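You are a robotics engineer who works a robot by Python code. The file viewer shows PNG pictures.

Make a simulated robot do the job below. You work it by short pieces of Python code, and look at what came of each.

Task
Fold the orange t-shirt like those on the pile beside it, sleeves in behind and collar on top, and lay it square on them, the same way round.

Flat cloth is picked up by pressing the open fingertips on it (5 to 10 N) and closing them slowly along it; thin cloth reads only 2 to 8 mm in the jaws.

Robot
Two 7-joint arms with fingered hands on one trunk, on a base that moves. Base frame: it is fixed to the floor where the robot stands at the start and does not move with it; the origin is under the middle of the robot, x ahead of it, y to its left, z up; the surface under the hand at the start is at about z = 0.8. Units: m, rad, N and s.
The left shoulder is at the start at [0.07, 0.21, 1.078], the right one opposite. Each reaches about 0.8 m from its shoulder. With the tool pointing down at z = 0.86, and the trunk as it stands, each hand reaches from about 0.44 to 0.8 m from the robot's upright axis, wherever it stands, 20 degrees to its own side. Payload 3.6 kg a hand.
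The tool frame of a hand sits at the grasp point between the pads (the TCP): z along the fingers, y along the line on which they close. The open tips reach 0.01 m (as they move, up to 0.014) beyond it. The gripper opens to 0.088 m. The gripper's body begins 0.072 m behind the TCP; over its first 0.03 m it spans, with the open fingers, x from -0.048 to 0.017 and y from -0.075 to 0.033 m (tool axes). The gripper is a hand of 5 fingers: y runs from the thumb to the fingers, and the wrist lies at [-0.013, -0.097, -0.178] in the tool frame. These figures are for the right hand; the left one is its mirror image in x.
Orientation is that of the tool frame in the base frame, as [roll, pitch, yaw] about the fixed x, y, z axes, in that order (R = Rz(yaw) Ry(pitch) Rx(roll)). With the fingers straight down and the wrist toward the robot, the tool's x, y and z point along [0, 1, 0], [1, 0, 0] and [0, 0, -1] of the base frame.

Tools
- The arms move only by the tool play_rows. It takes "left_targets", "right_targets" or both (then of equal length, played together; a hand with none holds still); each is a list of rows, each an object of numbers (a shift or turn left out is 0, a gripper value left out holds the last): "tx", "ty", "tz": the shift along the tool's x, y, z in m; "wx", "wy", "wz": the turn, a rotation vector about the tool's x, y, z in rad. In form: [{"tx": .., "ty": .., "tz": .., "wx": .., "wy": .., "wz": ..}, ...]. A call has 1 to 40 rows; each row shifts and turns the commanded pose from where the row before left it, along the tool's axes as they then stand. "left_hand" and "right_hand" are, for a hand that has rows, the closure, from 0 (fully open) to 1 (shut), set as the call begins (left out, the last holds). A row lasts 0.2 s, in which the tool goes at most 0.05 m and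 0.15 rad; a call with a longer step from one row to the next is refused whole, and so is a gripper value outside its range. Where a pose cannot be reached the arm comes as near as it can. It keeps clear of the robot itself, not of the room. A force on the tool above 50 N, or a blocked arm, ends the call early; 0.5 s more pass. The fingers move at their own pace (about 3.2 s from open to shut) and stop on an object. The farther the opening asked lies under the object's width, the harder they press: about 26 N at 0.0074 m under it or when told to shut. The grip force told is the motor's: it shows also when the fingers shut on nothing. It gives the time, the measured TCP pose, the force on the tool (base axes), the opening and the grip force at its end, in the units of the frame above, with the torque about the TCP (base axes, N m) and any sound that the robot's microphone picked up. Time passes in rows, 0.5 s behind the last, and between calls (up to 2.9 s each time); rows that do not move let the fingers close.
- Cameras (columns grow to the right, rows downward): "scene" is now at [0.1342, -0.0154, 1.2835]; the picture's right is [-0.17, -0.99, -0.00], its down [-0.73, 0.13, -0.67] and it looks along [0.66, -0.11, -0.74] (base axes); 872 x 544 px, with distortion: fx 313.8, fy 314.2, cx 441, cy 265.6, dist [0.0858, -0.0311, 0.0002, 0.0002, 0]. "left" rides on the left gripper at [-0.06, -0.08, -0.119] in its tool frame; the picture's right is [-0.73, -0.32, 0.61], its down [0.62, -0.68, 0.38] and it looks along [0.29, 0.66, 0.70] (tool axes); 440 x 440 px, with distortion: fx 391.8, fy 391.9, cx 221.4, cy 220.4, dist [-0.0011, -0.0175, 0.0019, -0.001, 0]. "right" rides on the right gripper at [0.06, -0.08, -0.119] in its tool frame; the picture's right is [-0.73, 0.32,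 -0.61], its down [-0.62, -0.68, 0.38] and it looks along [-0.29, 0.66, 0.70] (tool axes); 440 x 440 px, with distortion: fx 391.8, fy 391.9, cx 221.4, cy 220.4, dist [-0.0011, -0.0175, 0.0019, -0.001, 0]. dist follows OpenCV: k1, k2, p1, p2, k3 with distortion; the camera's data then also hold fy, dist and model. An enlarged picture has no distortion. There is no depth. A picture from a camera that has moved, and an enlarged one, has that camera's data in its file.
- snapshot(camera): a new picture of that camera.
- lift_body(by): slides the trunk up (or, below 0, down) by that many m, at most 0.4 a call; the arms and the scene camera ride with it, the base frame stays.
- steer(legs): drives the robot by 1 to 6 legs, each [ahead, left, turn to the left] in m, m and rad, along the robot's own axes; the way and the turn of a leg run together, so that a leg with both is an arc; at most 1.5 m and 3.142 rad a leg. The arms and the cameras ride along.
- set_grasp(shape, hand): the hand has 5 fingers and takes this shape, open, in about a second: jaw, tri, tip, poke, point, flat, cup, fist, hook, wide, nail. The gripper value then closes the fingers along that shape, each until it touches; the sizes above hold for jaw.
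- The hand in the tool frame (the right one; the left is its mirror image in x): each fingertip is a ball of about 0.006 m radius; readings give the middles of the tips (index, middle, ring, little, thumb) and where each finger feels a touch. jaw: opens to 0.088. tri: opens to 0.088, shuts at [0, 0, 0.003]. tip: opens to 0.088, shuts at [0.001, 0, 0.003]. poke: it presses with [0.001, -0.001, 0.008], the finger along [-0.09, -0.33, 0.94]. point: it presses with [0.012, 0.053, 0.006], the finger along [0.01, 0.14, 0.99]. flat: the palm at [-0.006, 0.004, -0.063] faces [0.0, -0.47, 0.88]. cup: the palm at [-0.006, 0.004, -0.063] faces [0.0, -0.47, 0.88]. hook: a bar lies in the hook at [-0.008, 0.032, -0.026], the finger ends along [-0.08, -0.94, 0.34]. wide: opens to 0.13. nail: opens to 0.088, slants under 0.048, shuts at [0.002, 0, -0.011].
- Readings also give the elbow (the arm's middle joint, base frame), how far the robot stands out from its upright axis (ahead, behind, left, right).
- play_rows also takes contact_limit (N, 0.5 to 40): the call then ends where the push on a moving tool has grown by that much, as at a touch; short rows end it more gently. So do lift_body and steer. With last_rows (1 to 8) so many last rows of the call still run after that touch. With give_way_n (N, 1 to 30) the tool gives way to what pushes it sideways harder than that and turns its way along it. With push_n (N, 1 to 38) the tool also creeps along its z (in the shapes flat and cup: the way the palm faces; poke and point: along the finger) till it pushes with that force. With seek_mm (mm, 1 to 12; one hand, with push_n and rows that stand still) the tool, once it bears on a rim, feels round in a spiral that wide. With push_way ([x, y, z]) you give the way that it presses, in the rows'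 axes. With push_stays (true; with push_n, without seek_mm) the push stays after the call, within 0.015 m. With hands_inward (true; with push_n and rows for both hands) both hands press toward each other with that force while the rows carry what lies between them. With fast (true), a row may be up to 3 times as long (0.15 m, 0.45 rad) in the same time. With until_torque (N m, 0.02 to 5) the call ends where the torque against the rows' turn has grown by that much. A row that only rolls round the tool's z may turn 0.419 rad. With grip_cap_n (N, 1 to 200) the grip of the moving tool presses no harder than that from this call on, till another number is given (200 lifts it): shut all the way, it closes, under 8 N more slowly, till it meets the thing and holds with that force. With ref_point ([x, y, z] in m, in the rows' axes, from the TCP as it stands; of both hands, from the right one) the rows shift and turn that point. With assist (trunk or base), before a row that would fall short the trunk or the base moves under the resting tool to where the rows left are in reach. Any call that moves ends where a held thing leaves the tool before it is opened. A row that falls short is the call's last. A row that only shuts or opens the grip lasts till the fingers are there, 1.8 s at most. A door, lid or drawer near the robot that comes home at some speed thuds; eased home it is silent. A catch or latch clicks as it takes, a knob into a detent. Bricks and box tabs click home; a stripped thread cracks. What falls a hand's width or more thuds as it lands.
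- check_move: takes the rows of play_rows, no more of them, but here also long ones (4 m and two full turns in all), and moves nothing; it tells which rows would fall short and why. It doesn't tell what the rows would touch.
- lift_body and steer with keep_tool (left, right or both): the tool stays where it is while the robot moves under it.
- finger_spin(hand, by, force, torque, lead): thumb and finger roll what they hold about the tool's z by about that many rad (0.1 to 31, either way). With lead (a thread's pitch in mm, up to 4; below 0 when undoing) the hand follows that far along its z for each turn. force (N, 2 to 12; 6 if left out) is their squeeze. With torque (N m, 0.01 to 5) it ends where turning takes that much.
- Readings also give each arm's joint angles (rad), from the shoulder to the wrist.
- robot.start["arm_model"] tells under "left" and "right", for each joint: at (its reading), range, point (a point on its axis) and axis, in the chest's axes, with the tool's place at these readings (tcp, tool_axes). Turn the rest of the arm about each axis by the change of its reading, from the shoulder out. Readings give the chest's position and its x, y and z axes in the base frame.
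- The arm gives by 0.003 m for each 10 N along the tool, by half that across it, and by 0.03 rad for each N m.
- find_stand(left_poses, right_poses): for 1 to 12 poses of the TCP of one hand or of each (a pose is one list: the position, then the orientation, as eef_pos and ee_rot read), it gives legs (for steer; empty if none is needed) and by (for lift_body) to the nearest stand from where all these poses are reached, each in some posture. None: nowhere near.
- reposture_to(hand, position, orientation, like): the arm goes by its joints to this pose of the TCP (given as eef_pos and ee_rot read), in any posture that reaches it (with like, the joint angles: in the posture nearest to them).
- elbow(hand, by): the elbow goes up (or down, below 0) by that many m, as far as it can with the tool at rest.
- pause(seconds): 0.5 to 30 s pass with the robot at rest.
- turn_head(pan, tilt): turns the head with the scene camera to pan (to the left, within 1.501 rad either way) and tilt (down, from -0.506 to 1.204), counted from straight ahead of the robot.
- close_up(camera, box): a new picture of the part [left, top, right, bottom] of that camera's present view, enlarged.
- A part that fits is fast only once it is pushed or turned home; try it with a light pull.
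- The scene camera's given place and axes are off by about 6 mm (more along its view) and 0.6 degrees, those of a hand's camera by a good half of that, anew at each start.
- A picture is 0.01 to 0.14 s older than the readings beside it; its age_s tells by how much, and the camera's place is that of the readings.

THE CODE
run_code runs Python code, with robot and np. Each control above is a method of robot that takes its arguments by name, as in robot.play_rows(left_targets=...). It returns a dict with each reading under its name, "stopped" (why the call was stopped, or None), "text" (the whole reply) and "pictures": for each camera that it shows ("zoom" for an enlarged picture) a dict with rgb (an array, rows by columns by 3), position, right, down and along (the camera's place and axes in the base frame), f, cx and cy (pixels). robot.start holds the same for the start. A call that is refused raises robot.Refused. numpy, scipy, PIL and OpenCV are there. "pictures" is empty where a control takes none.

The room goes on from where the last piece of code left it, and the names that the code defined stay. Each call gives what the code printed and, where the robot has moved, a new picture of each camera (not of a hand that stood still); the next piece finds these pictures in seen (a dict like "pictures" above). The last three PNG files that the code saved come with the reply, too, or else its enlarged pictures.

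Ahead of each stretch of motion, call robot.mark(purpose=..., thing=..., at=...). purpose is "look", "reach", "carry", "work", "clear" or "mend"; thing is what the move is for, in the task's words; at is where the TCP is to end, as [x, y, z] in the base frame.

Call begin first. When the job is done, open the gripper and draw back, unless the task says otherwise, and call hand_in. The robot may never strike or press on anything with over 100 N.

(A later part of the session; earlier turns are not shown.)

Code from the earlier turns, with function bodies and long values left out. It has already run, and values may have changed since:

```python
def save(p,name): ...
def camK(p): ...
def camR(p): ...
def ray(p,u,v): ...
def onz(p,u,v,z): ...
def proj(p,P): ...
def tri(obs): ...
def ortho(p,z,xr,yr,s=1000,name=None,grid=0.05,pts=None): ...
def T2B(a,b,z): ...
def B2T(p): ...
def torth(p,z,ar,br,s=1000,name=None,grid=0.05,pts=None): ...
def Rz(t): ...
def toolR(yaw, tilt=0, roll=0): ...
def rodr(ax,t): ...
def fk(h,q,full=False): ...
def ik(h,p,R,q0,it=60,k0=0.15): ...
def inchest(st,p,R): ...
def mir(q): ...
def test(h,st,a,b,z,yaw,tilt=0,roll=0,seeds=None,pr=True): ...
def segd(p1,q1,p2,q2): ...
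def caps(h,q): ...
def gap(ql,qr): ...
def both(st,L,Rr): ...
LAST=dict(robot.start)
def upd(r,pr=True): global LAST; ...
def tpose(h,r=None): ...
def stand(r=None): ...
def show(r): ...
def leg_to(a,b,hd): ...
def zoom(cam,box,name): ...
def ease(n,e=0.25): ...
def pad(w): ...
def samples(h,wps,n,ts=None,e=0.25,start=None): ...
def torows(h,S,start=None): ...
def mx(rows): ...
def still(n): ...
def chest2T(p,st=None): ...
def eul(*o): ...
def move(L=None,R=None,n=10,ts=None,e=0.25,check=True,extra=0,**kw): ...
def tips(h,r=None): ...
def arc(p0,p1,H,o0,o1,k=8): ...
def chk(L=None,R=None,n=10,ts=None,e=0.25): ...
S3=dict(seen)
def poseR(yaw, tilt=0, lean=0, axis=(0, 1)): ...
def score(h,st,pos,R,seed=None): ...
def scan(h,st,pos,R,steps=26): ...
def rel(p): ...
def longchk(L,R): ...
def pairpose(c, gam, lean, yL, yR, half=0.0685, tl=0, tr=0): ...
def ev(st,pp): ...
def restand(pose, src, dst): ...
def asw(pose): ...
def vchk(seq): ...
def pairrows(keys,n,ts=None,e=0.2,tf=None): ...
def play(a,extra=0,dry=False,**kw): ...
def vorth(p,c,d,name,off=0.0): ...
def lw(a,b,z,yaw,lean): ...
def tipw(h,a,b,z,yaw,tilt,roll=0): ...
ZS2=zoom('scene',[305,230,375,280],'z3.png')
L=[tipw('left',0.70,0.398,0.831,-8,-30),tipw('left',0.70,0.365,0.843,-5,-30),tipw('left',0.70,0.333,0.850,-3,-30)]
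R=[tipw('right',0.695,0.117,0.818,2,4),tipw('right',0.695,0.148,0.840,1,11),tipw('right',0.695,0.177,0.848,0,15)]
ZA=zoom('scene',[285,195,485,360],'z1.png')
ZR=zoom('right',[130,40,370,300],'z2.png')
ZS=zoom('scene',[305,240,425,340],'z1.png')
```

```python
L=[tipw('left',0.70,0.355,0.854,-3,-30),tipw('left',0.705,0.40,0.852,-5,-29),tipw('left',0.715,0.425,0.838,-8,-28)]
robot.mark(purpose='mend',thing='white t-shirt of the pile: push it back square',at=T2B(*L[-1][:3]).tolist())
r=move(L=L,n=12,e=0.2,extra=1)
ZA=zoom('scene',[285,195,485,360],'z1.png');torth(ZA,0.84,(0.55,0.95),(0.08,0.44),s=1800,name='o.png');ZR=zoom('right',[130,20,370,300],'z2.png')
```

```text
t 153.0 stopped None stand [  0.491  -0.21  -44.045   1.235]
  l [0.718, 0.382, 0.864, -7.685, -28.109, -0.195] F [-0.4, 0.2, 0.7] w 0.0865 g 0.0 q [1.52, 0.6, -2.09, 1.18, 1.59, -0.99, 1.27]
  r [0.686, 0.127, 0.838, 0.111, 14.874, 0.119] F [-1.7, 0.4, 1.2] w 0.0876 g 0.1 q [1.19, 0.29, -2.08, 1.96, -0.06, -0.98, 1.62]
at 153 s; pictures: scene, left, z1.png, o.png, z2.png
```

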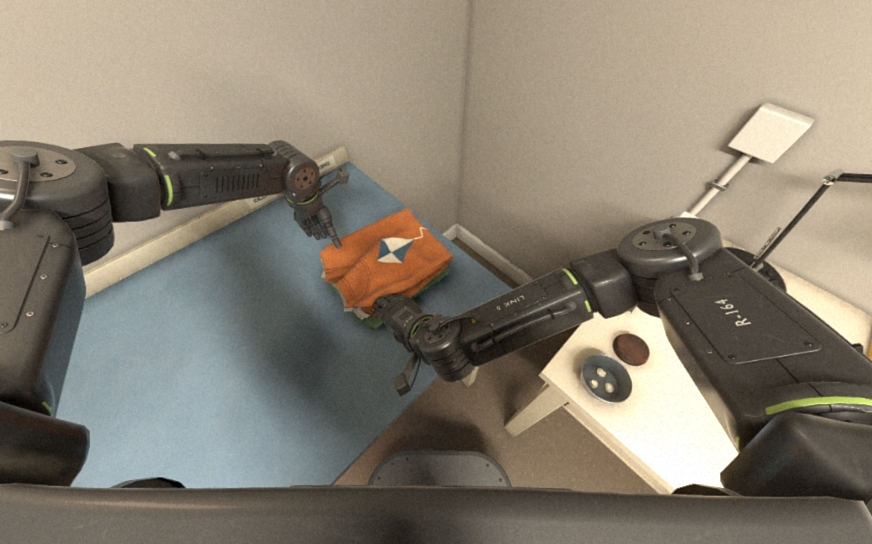

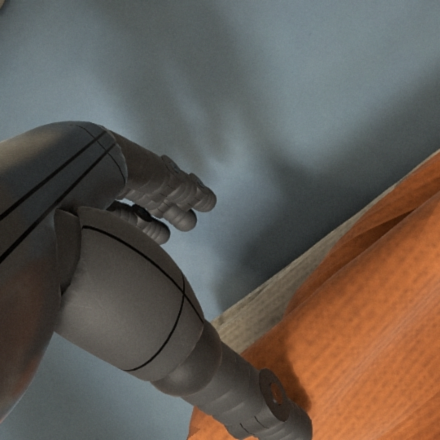

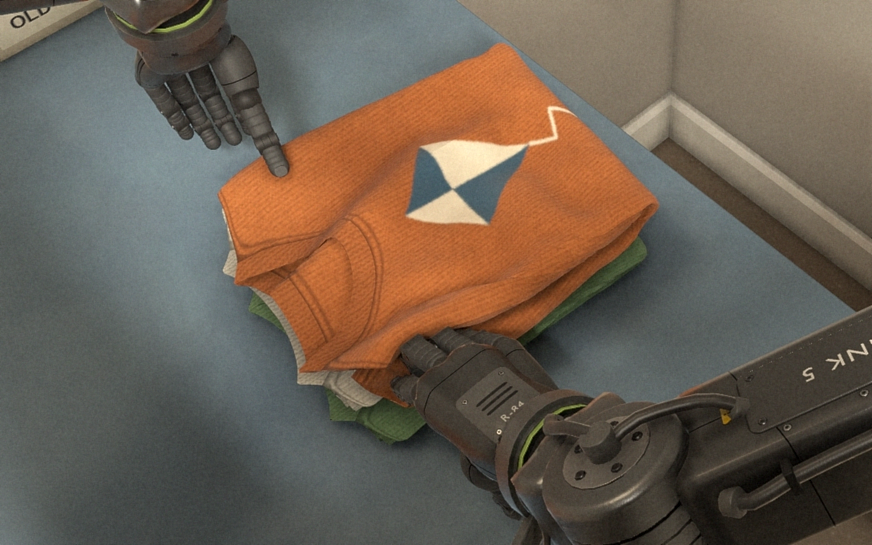

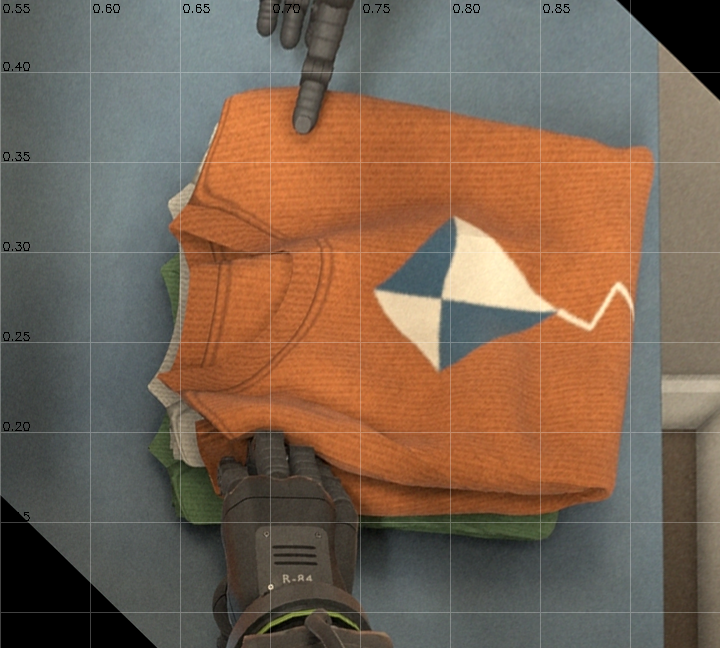

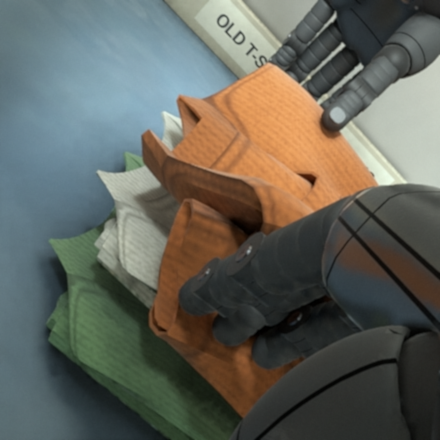

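```python
for z in (0.812,0.822): print(z,[B2T(onz(seen['left'],u,v,z)).round(3).tolist() for u,v in((215,317),(290,262),(365,208))])
print('orange hem',[B2T(onz(seen['left'],u,v,0.84)).round(3).tolist() for u,v in((287,312),(330,250),(400,185))])
ZL=zoom('left',[180,130,440,400],'z2.png')
```

```text
0.812 [[0.682, 0.386, 0.812], [0.733, 0.378, 0.812], [0.777, 0.371, 0.812]]
0.822 [[0.687, 0.384, 0.822], [0.735, 0.377, 0.822], [0.777, 0.37, 0.822]]
orange hem [[0.723, 0.361, 0.84], [0.755, 0.367, 0.84], [0.792, 0.366, 0.84]]
at 153 s; pictures: z2.png
```

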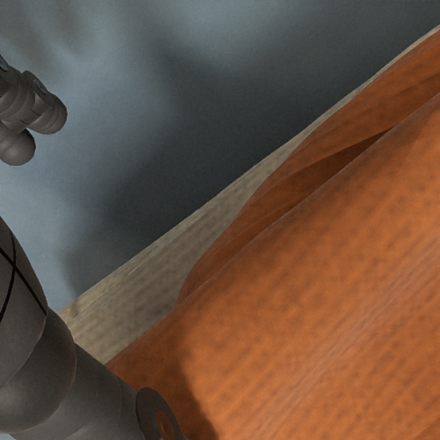

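```python
L=[tipw('left',0.712,0.398,0.819,-8,-40),tipw('left',0.710,0.378,0.820,-5,-41),tipw('left',0.708,0.358,0.823,-1,-41)]
R=[tipw('right',0.695,0.177,0.849,0,15),tipw('right',0.695,0.177,0.850,0,15),tipw('right',0.695,0.177,0.850,0,15)]
chk(L=L,R=R,n=16,ts=[0,0.36,0.68,1],e=0.15)
r=move(L=L,R=R,n=16,ts=[0,0.36,0.68,1],e=0.15,extra=1)
ZA=zoom('scene',[285,195,485,360],'z1.png');torth(ZA,0.832,(0.55,0.95),(0.08,0.44),s=1800,name='o.png');ZR=zoom('right',[130,20,370,300],'z2.png')
```

```text
[(np.float64(0.005), np.float64(0.054)), (np.float64(0.0), np.float64(0.001))] ['every row is in reach']
t 157.0 stopped None stand [  0.491  -0.21  -44.045   1.237]
  l [0.716, 0.323, 0.858, -1.438, -40.599, -0.226] F [2.2, -0.5, -0.5] w 0.0851 g 0.1 q [1.48, 0.61, -2.05, 1.23, 1.76, -1.06, 1.32]
  r [0.685, 0.128, 0.841, -0.004, 15.389, 0.119] F [-1.9, 1.5, 1.4] w 0.0877 g 0.1 q [1.19, 0.29, -2.08, 1.96, -0.07, -0.99, 1.63]
at 158 s; pictures: scene, right, left, z1.png, o.png, z2.png
```

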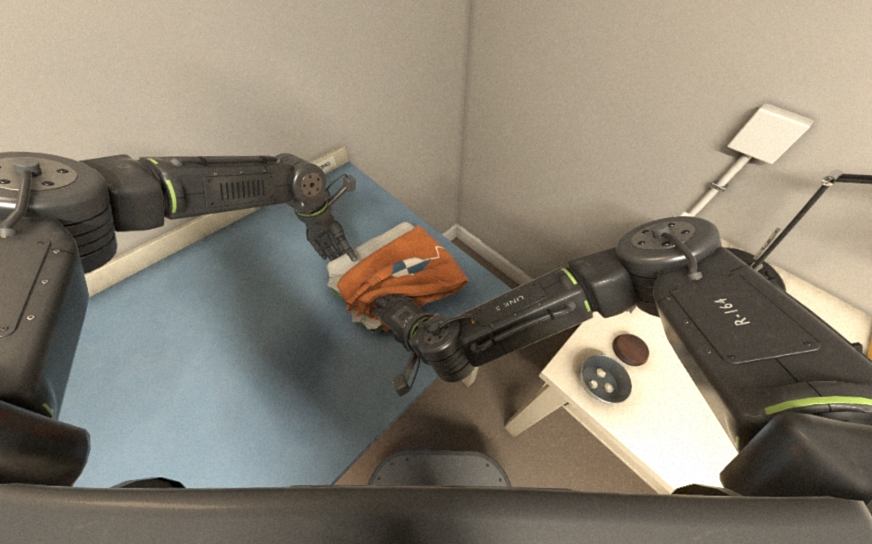

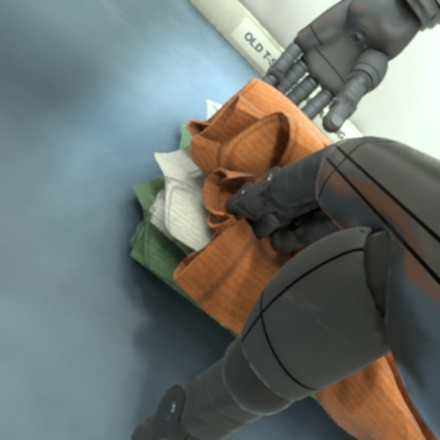

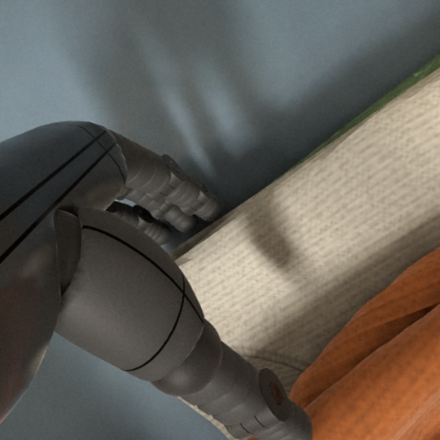

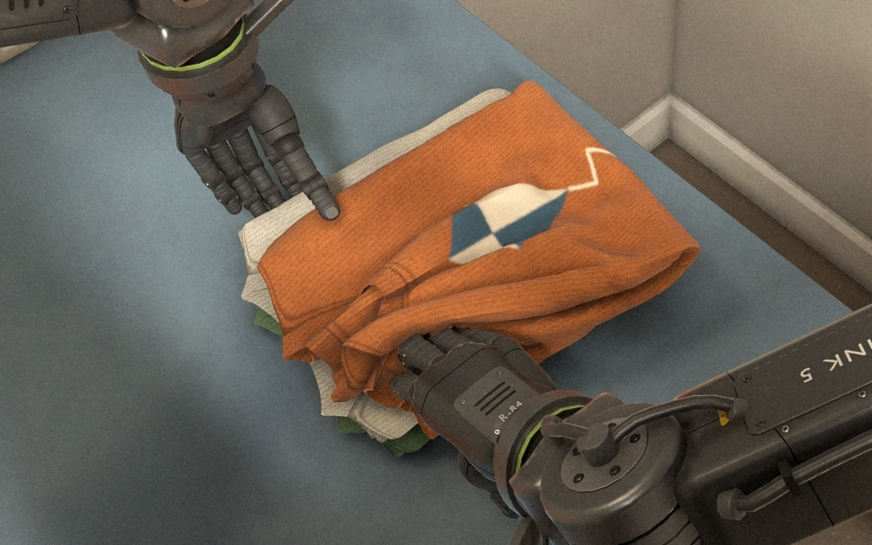

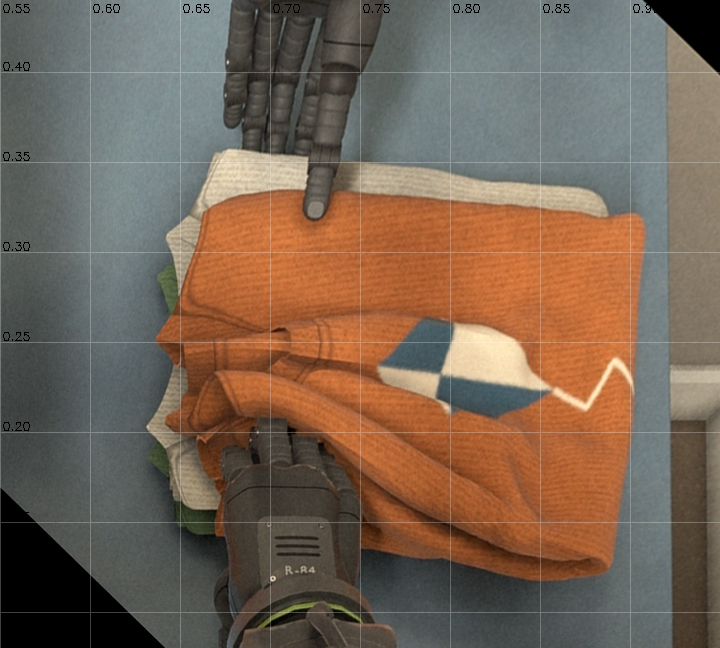

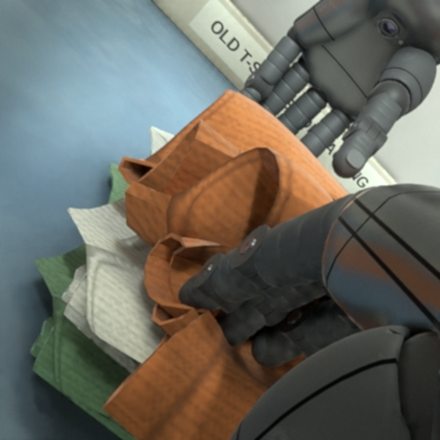

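```python
print(np.round(tips('left'),3))
L=[tipw('left',0.708,0.385,0.832,-1,-43),tipw('left',0.708,0.43,0.87,-10,-38),(0.70,0.43,0.95,-35,-22)]
R=[tipw('right',0.695,0.150,0.855,0,15),tipw('right',0.695,0.10,0.866,0,13),tipw('right',0.72,0.06,0.90,-3,8)]
robot.mark(purpose='mend',thing='folded orange t-shirt: let it settle',at=T2B(*R[-1][:3]).tolist())
chk(L=L,R=R,n=14,ts=[0,0.3,0.62,1],e=0.2)
r=move(L=L,R=R,n=14,ts=[0,0.3,0.62,1],e=0.2,extra=1)
ZA=zoom('scene',[295,200,495,360],'z1.png');torth(ZA,0.845,(0.55,0.95),(0.06,0.42),s=1800,name='o.png');ZR=zoom('right',[60,20,340,300],'z2.png')
```

```text
[[0.722 0.359 0.825]
 [0.707 0.36  0.824]
 [0.694 0.362 0.826]
 [0.681 0.37  0.839]
 [0.715 0.284 0.89 ]]
[(np.float64(0.016), np.float64(0.128)), (np.float64(0.015), np.float64(0.026))] ['every row is in reach']
t 162.3 stopped None stand [  0.491  -0.21  -44.045   1.238]
  l [0.7, 0.429, 0.95, -34.819, -22.379, 0.124] F [-0.1, 0.0, 0.6] w 0.0871 g 0.2 q [1.65, 0.72, -2.01, 1.22, 1.59, -1.03, 0.69]
  r [0.709, 0.01, 0.896, -3.181, 7.712, -0.0] F [0.1, 0.6, 0.5] w 0.0854 g 0.0 q [1.31, 0.56, -2.14, 2.43, 0.05, -1.21, 1.57]
at 162 s; pictures: scene, right, left, z1.png, o.png, z2.png
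```

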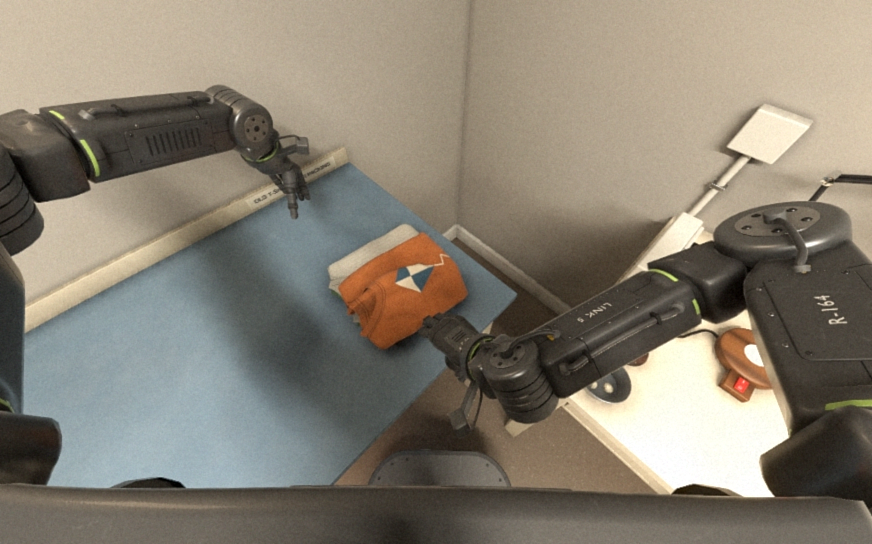

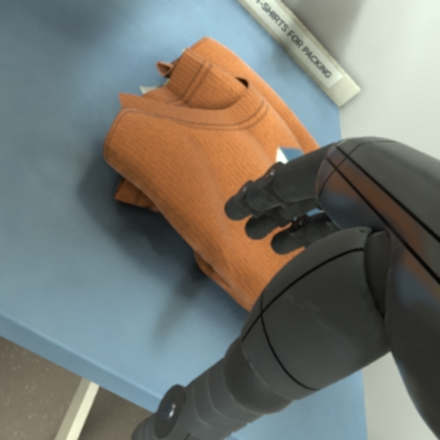

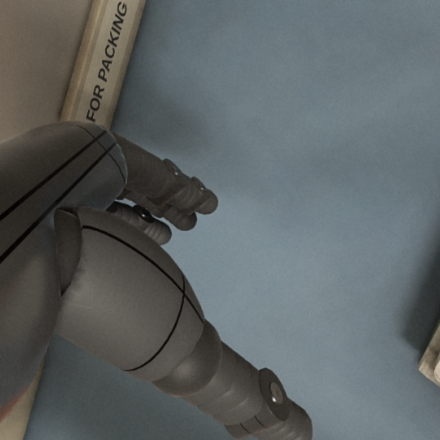

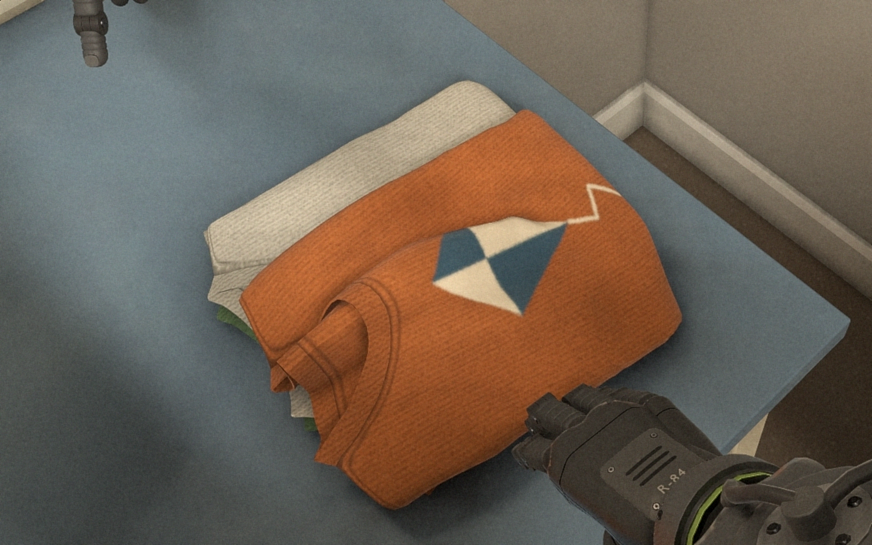

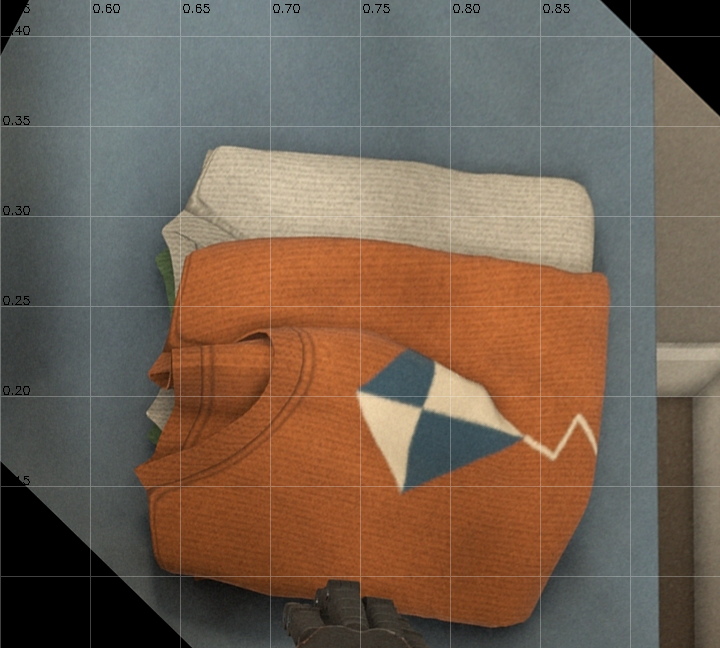

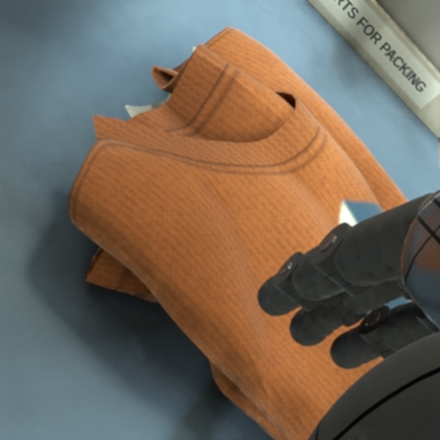

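```python
ZS=zoom('scene',[330,265,440,360],'z1.png');ZR=zoom('right',[90,70,250,230],'z2.png');ZR2=zoom('right',[130,25,290,145],'z3.png')
```

```text
at 162 s; pictures: z1.png, z2.png, z3.png
```

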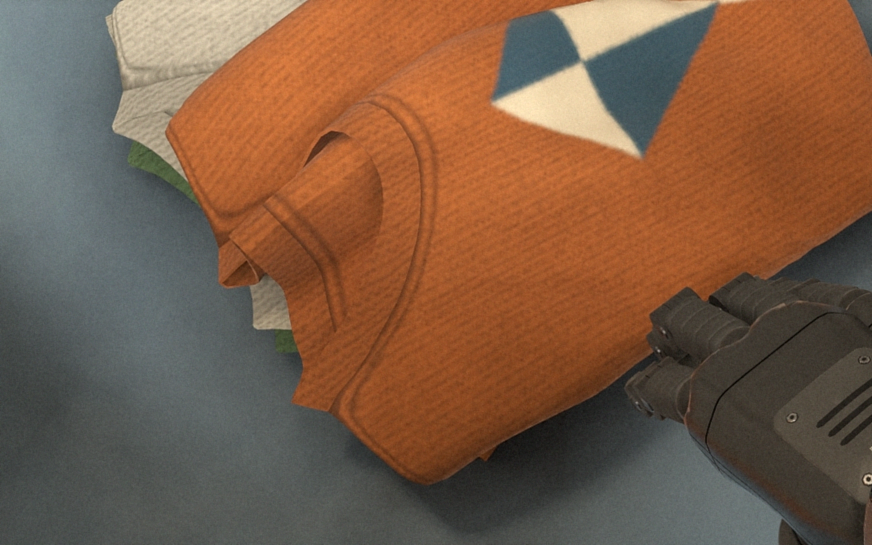

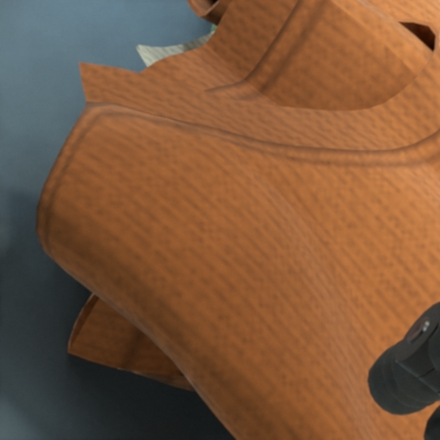

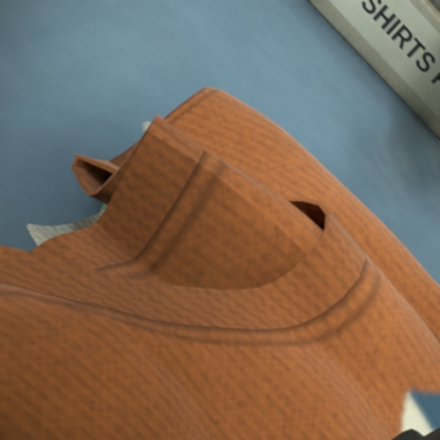

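```python
for nm,o in dict(hemnear=[(ZR,68,352),(ZS,487,462)],shnear=[(ZR,42,245),(ZS,428,484)],necknear=[(ZR,86,103),(ZS,333,411)],colnear=[(ZR,80,63),(ZS,293,404)],wcol=[(ZR,137,45),(ZS,254,328)],colfar=[(ZR2,76,154),(ZS,221,285)],pleat=[(ZR2,157,117),(ZS,229,236)],shfar=[(ZR2,207,88),(ZS,165,132)]).items():
    X,e=tri(o);print(nm,B2T(X).round(4),np.round(e,4))
```

```text
hemnear [0.6678 0.1147 0.7955] [0.0025 0.0025]
shnear [0.6456 0.1145 0.8195] [0.0033 0.0033]
necknear [0.6349 0.1526 0.8323] [0.0013 0.0013]
colnear [0.627  0.1646 0.8319] [0.0018 0.0018]
wcol [0.6345 0.2012 0.8244] [0.0016 0.0016]
colfar [0.6334 0.2111 0.8463] [0.0014 0.0014]
pleat [0.6439 0.2103 0.8715] [0.0017 0.0017]
shfar [0.6512 0.2634 0.8662] [0.0008 0.0008]
at 162 s; pictures: none, as the robot has not moved
```

```python
X,e=tri([(S3['scene'],771,1),(seen['scene'],828,181)]);print('lamp joint',B2T(X).round(2),e)
for st in [(0.46,-0.27,-15,1.237),(0.46,-0.27,-5,1.237),(0.44,-0.28,-10,1.18)]:
    print(st)
    for nm,h,p,y,t in (('Rgrip','right',(0.66,0.128,0.829),118,-48),('Rlift','right',(0.76,0.12,0.99),80,-10),('Rlift2','right',(0.80,0.13,1.0),45,0),('Lgrip','left',(0.685,0.125,0.812),-45,4),('Lgrip','left',(0.685,0.125,0.812),-20,4)):
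        m,q=scan(h,st,p,poseR(y,t));print('  ',nm,round(float(m),2),q.round(2),'elbow',chest2T(fk(h,q,True)[2][3],st).round(2))
```

```text
lamp joint [ 1.48 -0.29  0.97] [0.0029845505625197832, 0.002984550562519711]
(0.46, -0.27, -15, 1.237)
   Rgrip 0.3 [ 1.53  0.22 -2.26  1.72  1.25 -1.03 -0.66] elbow [0.8  0.02 1.21]
   Rlift 0.46 [ 1.8   0.94 -2.05  1.83  2.05 -0.96 -1.  ] elbow [ 0.96 -0.13  1.27]
   Rlift2 0.58 [ 1.7   1.19 -1.93  1.93  1.82 -0.73 -0.46] elbow [ 0.98 -0.19  1.25]
   Lgrip 0.45 [ 1.22  0.08 -2.03  1.58  0.36 -0.97  1.59] elbow [0.35 0.13 1.12]
   Lgrip 0.23 [ 1.37 -0.17 -2.25  1.5   0.61 -1.19  2.12] elbow [0.42 0.11 1.16]
(0.46, -0.27, -5, 1.237)
   Rgrip 0.29 [ 1.53  0.45 -2.27  1.87  1.15 -1.06 -0.54] elbow [0.81 0.05 1.21]
   Rlift 0.41 [ 1.83  1.25 -2.06  1.98  1.94 -1.   -0.93] elbow [ 0.97 -0.12  1.26]
   Rlift2 0.46 [ 1.81  1.5  -2.02  2.05  1.76 -0.77 -0.45] elbow [ 0.98 -0.2   1.24]
   Lgrip 0.38 [ 0.82 -0.02 -1.58  1.43  0.25 -1.01  0.98] elbow [0.31 0.04 1.03]
   Lgrip 0.18 [ 1.14 -0.23 -2.01  1.35  0.43 -1.22  1.77] elbow [0.37 0.07 1.1 ]
(0.44, -0.28, -10, 1.18)
   Rgrip 0.29 [ 1.65  0.44 -2.21  1.89  1.29 -1.12 -0.69] elbow [0.82 0.01 1.19]
   Rlift 0.34 [ 2.08  1.06 -2.23  1.85  2.18 -1.05 -1.05] elbow [ 0.94 -0.14  1.25]
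   Rlift2 0.51 [ 1.89  1.35 -1.95  1.93  1.91 -0.9  -0.5 ] elbow [ 0.96 -0.21  1.2 ]
   Lgrip 0.38 [ 1.28 -0.02 -1.91  1.55  0.52 -0.99  1.4 ] elbow [0.33 0.1  1.08]
   Lgrip 0.18 [ 1.4  -0.22 -2.06  1.46  0.67 -1.23  1.89] elbow [0.38 0.09 1.12]
at 162 s; pictures: none, as the robot has not moved
```

```python
robot.mark(purpose='mend',thing='orange t-shirt: take the near shoulder for a refold',at=T2B(0.66,0.128,0.829).tolist())
r=upd(robot.steer(legs=[leg_to(0.44,-0.275,-12)]))
ZS=zoom('scene',[400,215,640,400],'z1.png');torth(ZS,0.825,(0.55,0.95),(0.04,0.40),s=1800,name='o.png');
R=[(0.57,0.07,0.895,70,-18),(0.605,0.10,0.86,108,-42),(0.625,0.110,0.834,118,-48)]
chk(R=R,n=18)
```

```text
t 164.2 stopped None stand [  0.435  -0.268 -12.188   1.238]
  l [0.276, 0.38, 0.95, -2.494, -22.379, -0.0] F [0.1, 0.1, 0.7] w 0.0871 g 0.1 q [1.65, 0.72, -2.01, 1.22, 1.6, -1.03, 0.69]
  r [0.506, 0.03, 0.896, 29.091, 7.597, -0.116] F [-0.7, 0.3, 0.7] w 0.0854 g 0.1 q [1.31, 0.56, -2.14, 2.43, 0.05, -1.21, 1.57]
[(np.float64(0.012), np.float64(0.151))] ['every row is in reach']
at 164 s; pictures: scene, right, left, z1.png, o.png
```

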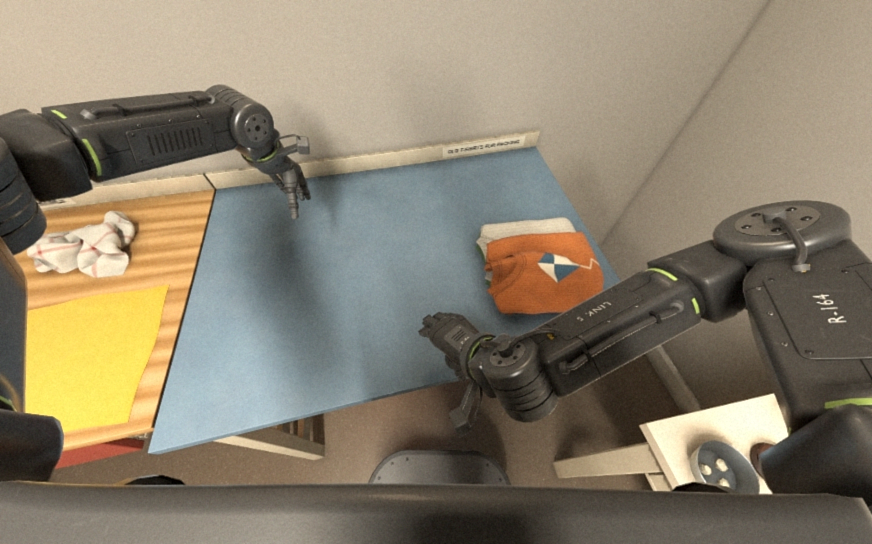

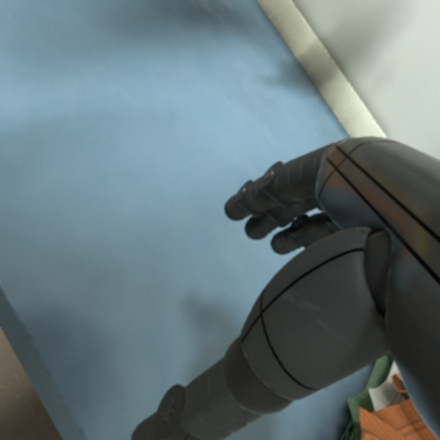

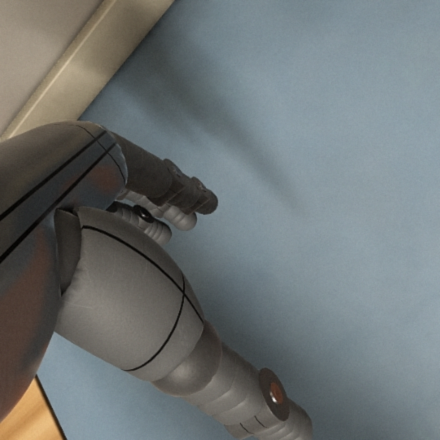

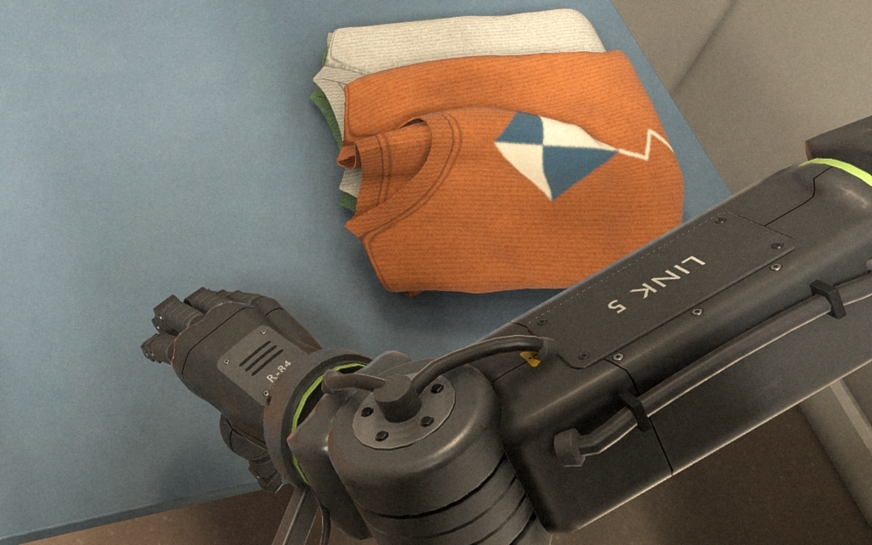

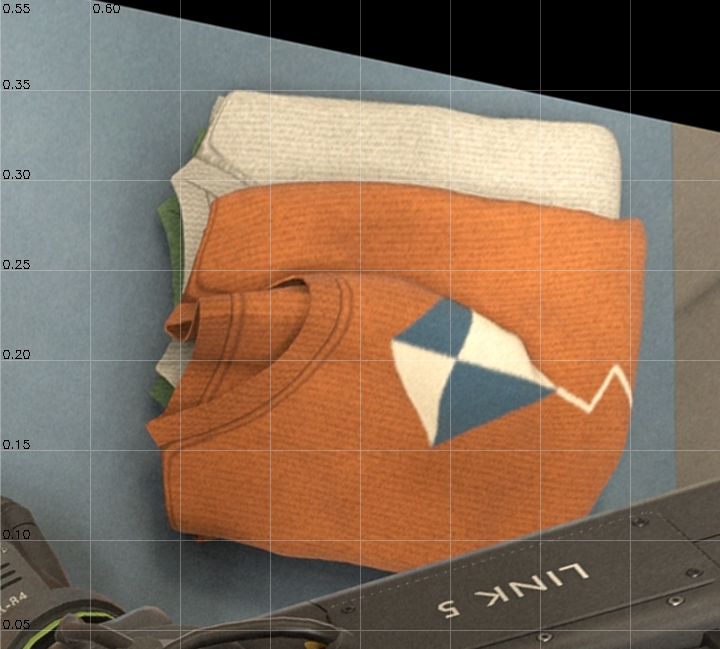

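```python
r=move(R=R,n=20,right_hand=0.62)
print(np.round(tips('right'),3))
ZR=zoom('right',[60,150,350,440],'z2.png');ZS=zoom('scene',[440,230,580,340],'z1.png')
```

```text
t 168.5 stopped None stand [  0.435  -0.268 -12.188   1.238]
  l [0.276, 0.38, 0.95, -2.504, -22.494, 0.124] F [-0.3, 0.3, 0.5] w 0.0871 g 0.1 q [1.65, 0.73, -2.0, 1.22, 1.59, -1.03, 0.69]
  r [0.625, 0.11, 0.834, 117.907, -47.876, 0.171] F [-1.2, 2.0, 0.2] w 0.0346 g 0.0 q [1.53, 0.29, -2.25, 1.84, 1.19, -1.08, -0.54]
[[0.616 0.101 0.816]
 [0.609 0.112 0.815]
 [0.602 0.123 0.817]
 [0.587 0.131 0.822]
 [0.641 0.119 0.849]]
at 168 s; pictures: scene, right, z2.png, z1.png
```

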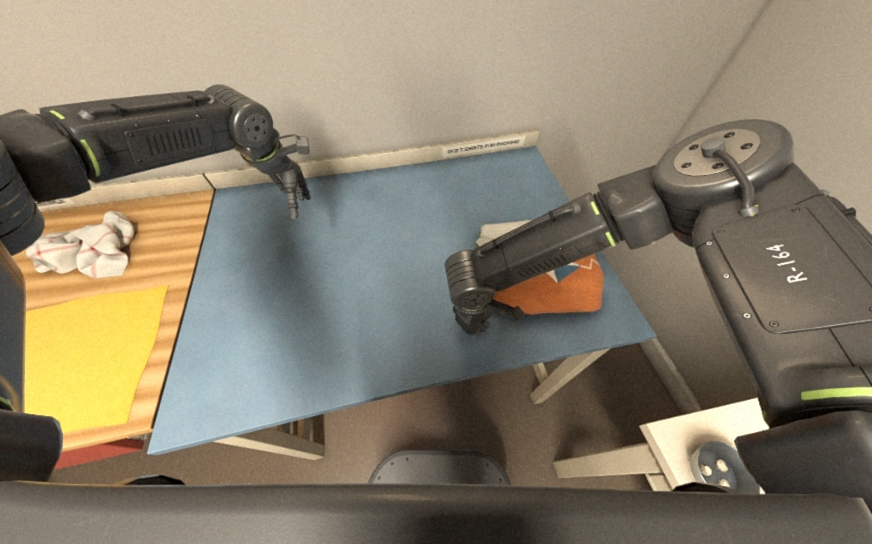

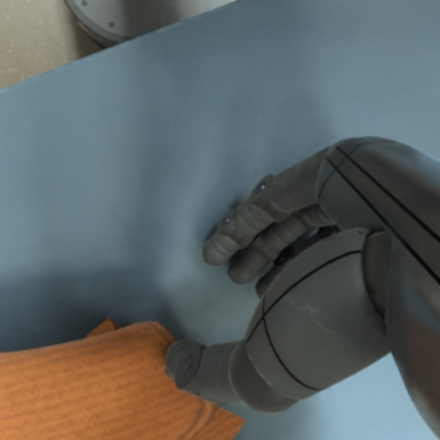

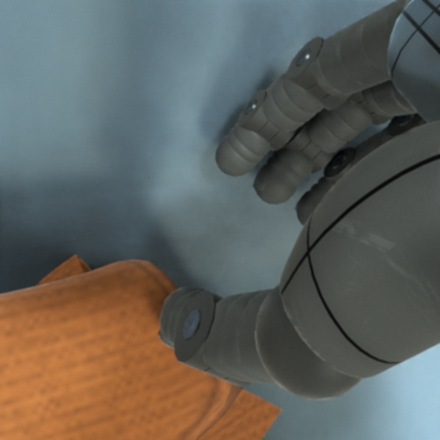

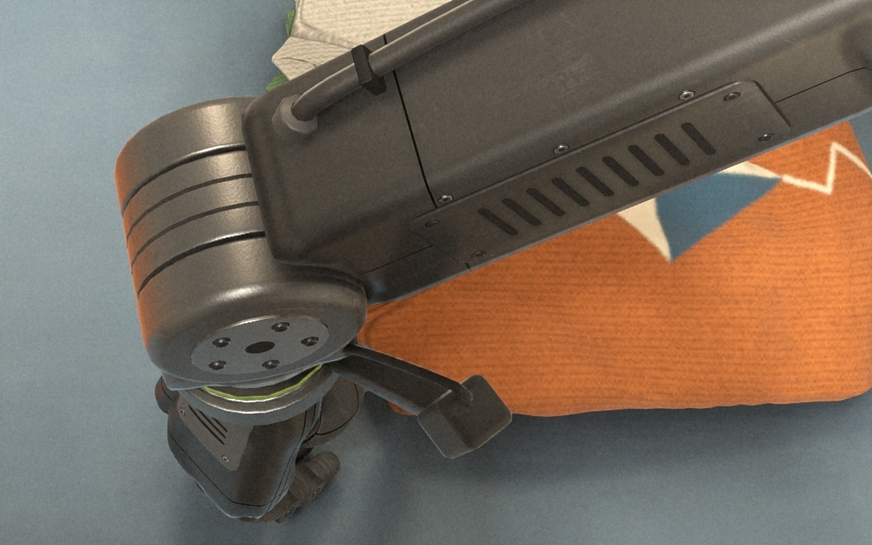

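```python
for nm,(u,v,zs) in dict(corner=(159,323,(0.82,0.826,0.832)),neck=(220,407,(0.83,0.838)),tip=(245,422,(0.83,0.838)),hem=(108,320,(0.803,0.808)),side=(60,344,(0.82,0.83))).items():
    print(nm,[B2T(onz(seen['right'],u,v,z)).round(3).tolist() for z in zs])
print(B2T(seen['right']['position']))
```

```text
corner [[0.652, 0.12, 0.82], [0.65, 0.117, 0.826], [0.649, 0.114, 0.832]]
neck [[0.641, 0.163, 0.83], [0.64, 0.156, 0.838]]
tip [[0.634, 0.176, 0.83], [0.633, 0.168, 0.838]]
hem [[0.675, 0.117, 0.803], [0.674, 0.115, 0.808]]
side [[0.692, 0.112, 0.82], [0.687, 0.107, 0.83]]
[0.62214792 0.04153806 0.9725    ]
at 168 s; pictures: none, as the robot has not moved
```

```python
r=move(R=[(0.645,0.121,0.830,118,-48),(0.665,0.132,0.831,118,-48)],n=7,e=0.3)
r=upd(robot.play_rows(right_targets=still(8),right_hand=1.0))
print(np.round(tips('right'),3))
ZR=zoom('right',[90,170,340,420],'z2.png')
```

```text
t 170.2 stopped None stand [  0.435  -0.268 -12.188   1.238]
  l [0.276, 0.38, 0.95, -2.504, -22.494, 0.124] F [0.0, -0.1, 0.6] w 0.0871 g 0.1 q [1.65, 0.73, -2.0, 1.22, 1.59, -1.03, 0.69]
  r [0.665, 0.132, 0.832, 117.983, -48.219, -0.344] F [-2.1, 3.2, 0.8] w 0.0346 g 0.1 q [1.51, 0.4, -2.22, 1.79, 1.17, -1.08, -0.69]
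t 173.9 stopped None stand [  0.435  -0.268 -12.188   1.238]
  l [0.276, 0.38, 0.949, -2.504, -22.494, 0.124] F [-0.2, -0.1, 0.8] w 0.0871 g 0.1 q [1.65, 0.73, -2.0, 1.22, 1.59, -1.03, 0.69]
  r [0.665, 0.132, 0.831, 117.983, -48.219, -0.344] F [-2.1, 2.8, 0.2] w 0.0 g 5.4 q [1.51, 0.4, -2.22, 1.79, 1.17, -1.08, -0.69]
[[0.669 0.126 0.826]
 [0.663 0.142 0.828]
 [0.655 0.153 0.832]
 [0.641 0.16  0.838]
 [0.671 0.135 0.834]]
at 174 s; pictures: scene, right, z2.png
```

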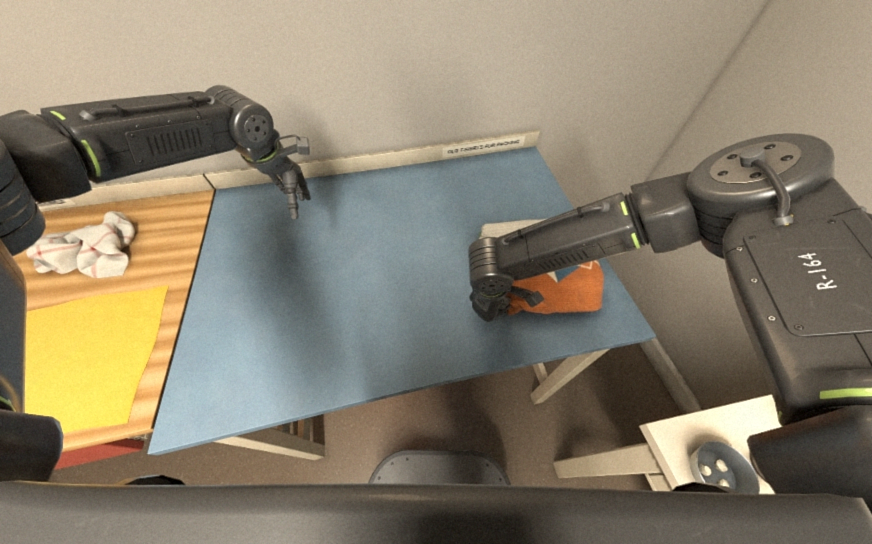

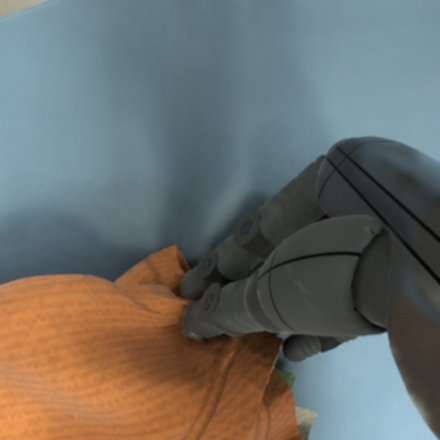

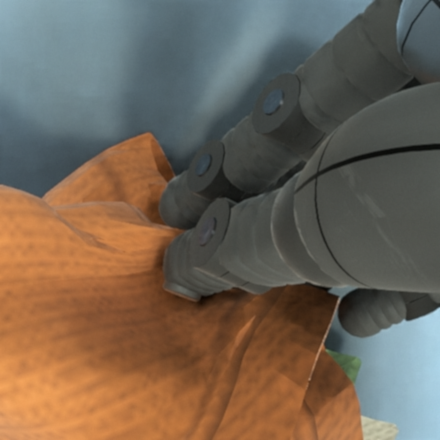

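```python
robot.mark(purpose='mend',thing='orange t-shirt: lift the near shoulder to bare the hem corner',at=T2B(0.79,0.12,1.0).tolist())
r=move(R=[(0.666,0.131,0.86,116,-44),(0.678,0.128,0.905,110,-34)],n=8,e=0.3)
print(r['right_fingertips'])
ZS=zoom('scene',[440,200,620,340],'z1.png')
```

```text
t 176.2 stopped None stand [  0.435  -0.268 -12.188   1.239]
  l [0.277, 0.38, 0.949, -2.504, -22.494, 0.124] F [-0.1, -0.1, 0.6] w 0.0871 g 0.0 q [1.64, 0.73, -2.0, 1.22, 1.58, -1.03, 0.69]
  r [0.679, 0.128, 0.905, 109.855, -33.724, 0.069] F [-1.7, 1.4, -0.1] w 0.0 g 18.2 q [1.64, 0.62, -2.09, 1.88, 1.52, -1.06, -0.89]
[[0.005, -0.0016, 0.0017], [-0.0072, 0.0041, 0.0062], [-0.0229, -0.0035, -0.0008], [-0.0363, 0.0, -0.0098], [-0.0015, 0.0035, 0.0015]]
at 177 s; pictures: scene, right, z1.png
```

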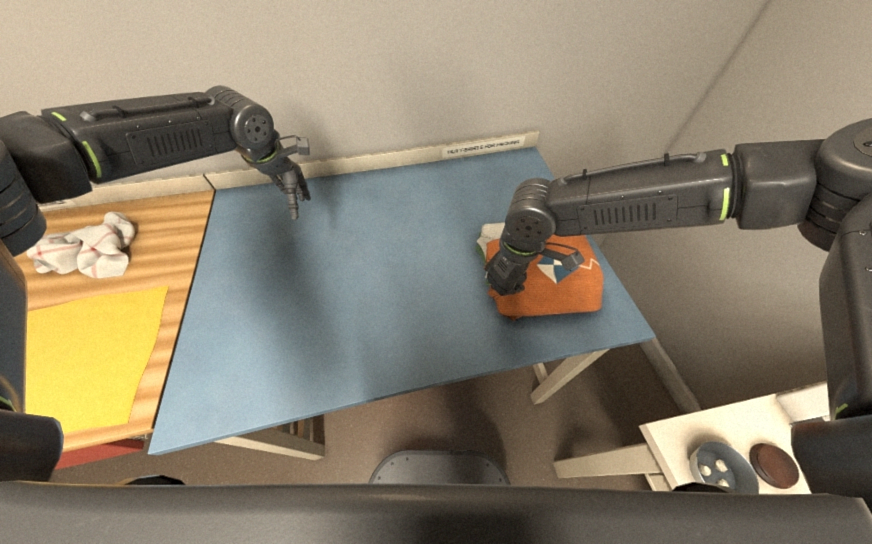

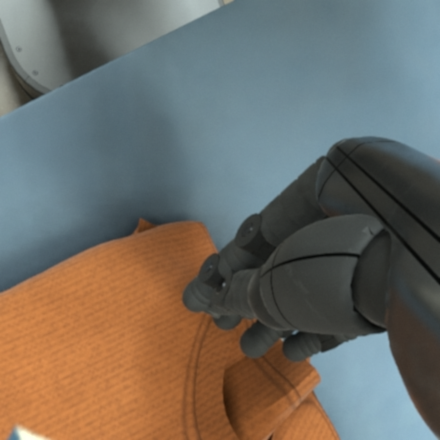

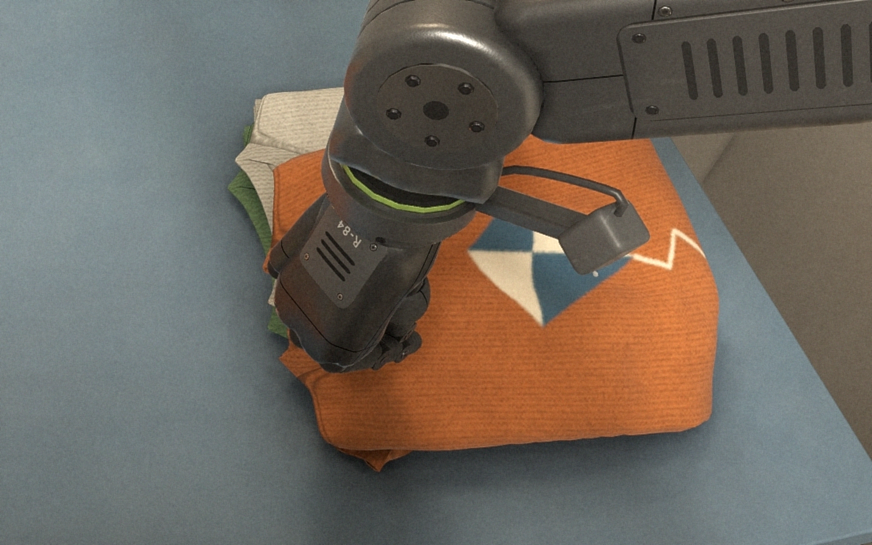

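```python
R=[(0.655,0.15,0.925,55,-15),(0.645,0.195,0.905,0,0)]
robot.mark(purpose='mend',thing='orange t-shirt: take the collar to open the half fold',at=T2B(0.65,0.21,0.855).tolist())
r=move(R=R,n=18,right_hand=0.5)
ZR=zoom('right',[60,170,330,440],'z2.png');ZS=zoom('scene',[440,200,620,340],'z1.png')
```

```text
t 181.1 stopped None stand [  0.435  -0.268 -12.188   1.238]
  l [0.277, 0.38, 0.949, -2.504, -22.494, 0.124] F [-0.1, -0.4, 0.4] w 0.0871 g 0.0 q [1.64, 0.73, -2.0, 1.22, 1.58, -1.03, 0.69]
  r [0.645, 0.195, 0.905, 0.199, 0.034, -0.115] F [-1.5, -0.1, 0.7] w 0.0436 g 0.0 q [1.38, 0.75, -1.85, 1.99, 0.59, -1.04, 1.38]
at 181 s; pictures: scene, right, z2.png, z1.png
```

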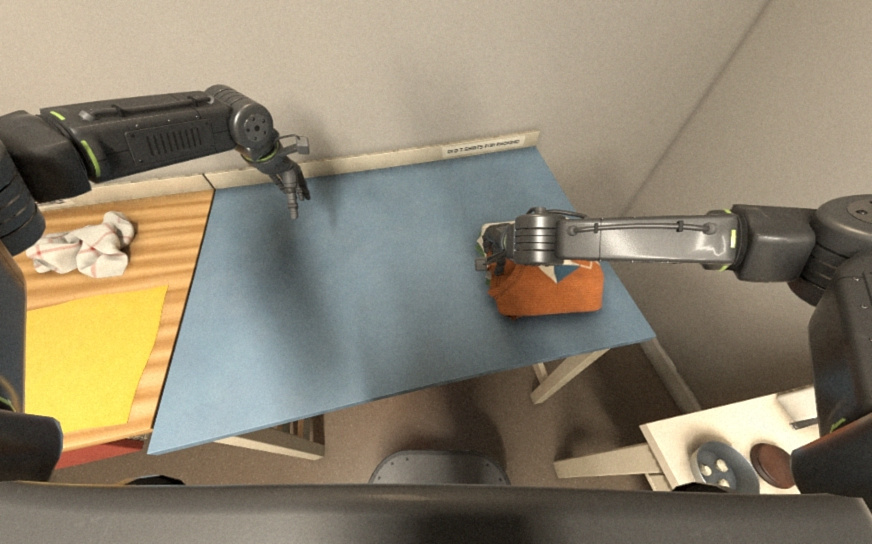

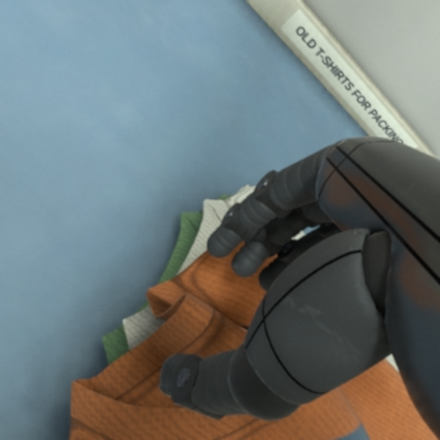

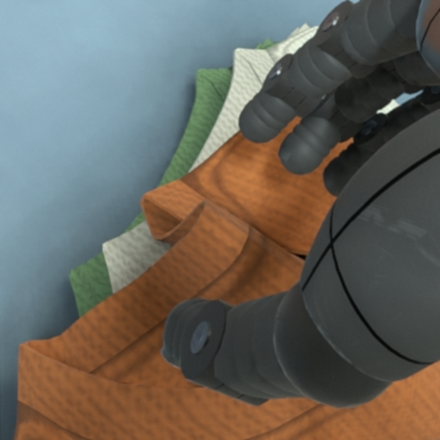

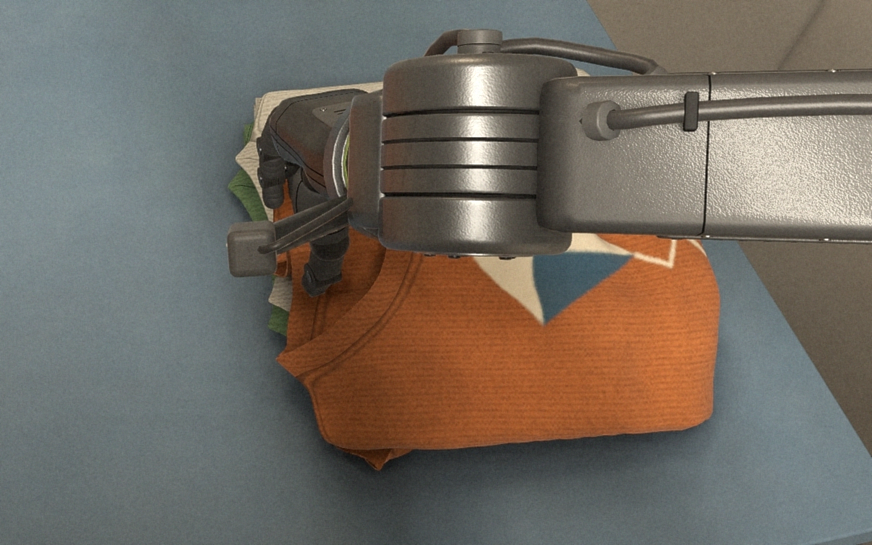

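```python
for nm,(u,v,zs) in dict(crest=(205,200,(0.868,0.872,0.876)),crest2=(300,255,(0.872,0.88)),tip=(143,198,(0.846,0.852)),neartip=(20,345,(0.832,0.838)),wtip=(103,242,(0.826,))).items():
    print(nm,[B2T(onz(ZR,u,v,z)).round(3).tolist() for z in zs])
```

```text
crest [[0.65, 0.21, 0.868], [0.648, 0.208, 0.872], [0.646, 0.205, 0.876]]
crest2 [[0.685, 0.213, 0.872], [0.68, 0.208, 0.88]]
tip [[0.639, 0.211, 0.846], [0.638, 0.207, 0.852]]
neartip [[0.633, 0.16, 0.832], [0.632, 0.159, 0.838]]
wtip [[0.641, 0.2, 0.826]]
at 181 s; pictures: none, as the robot has not moved
```

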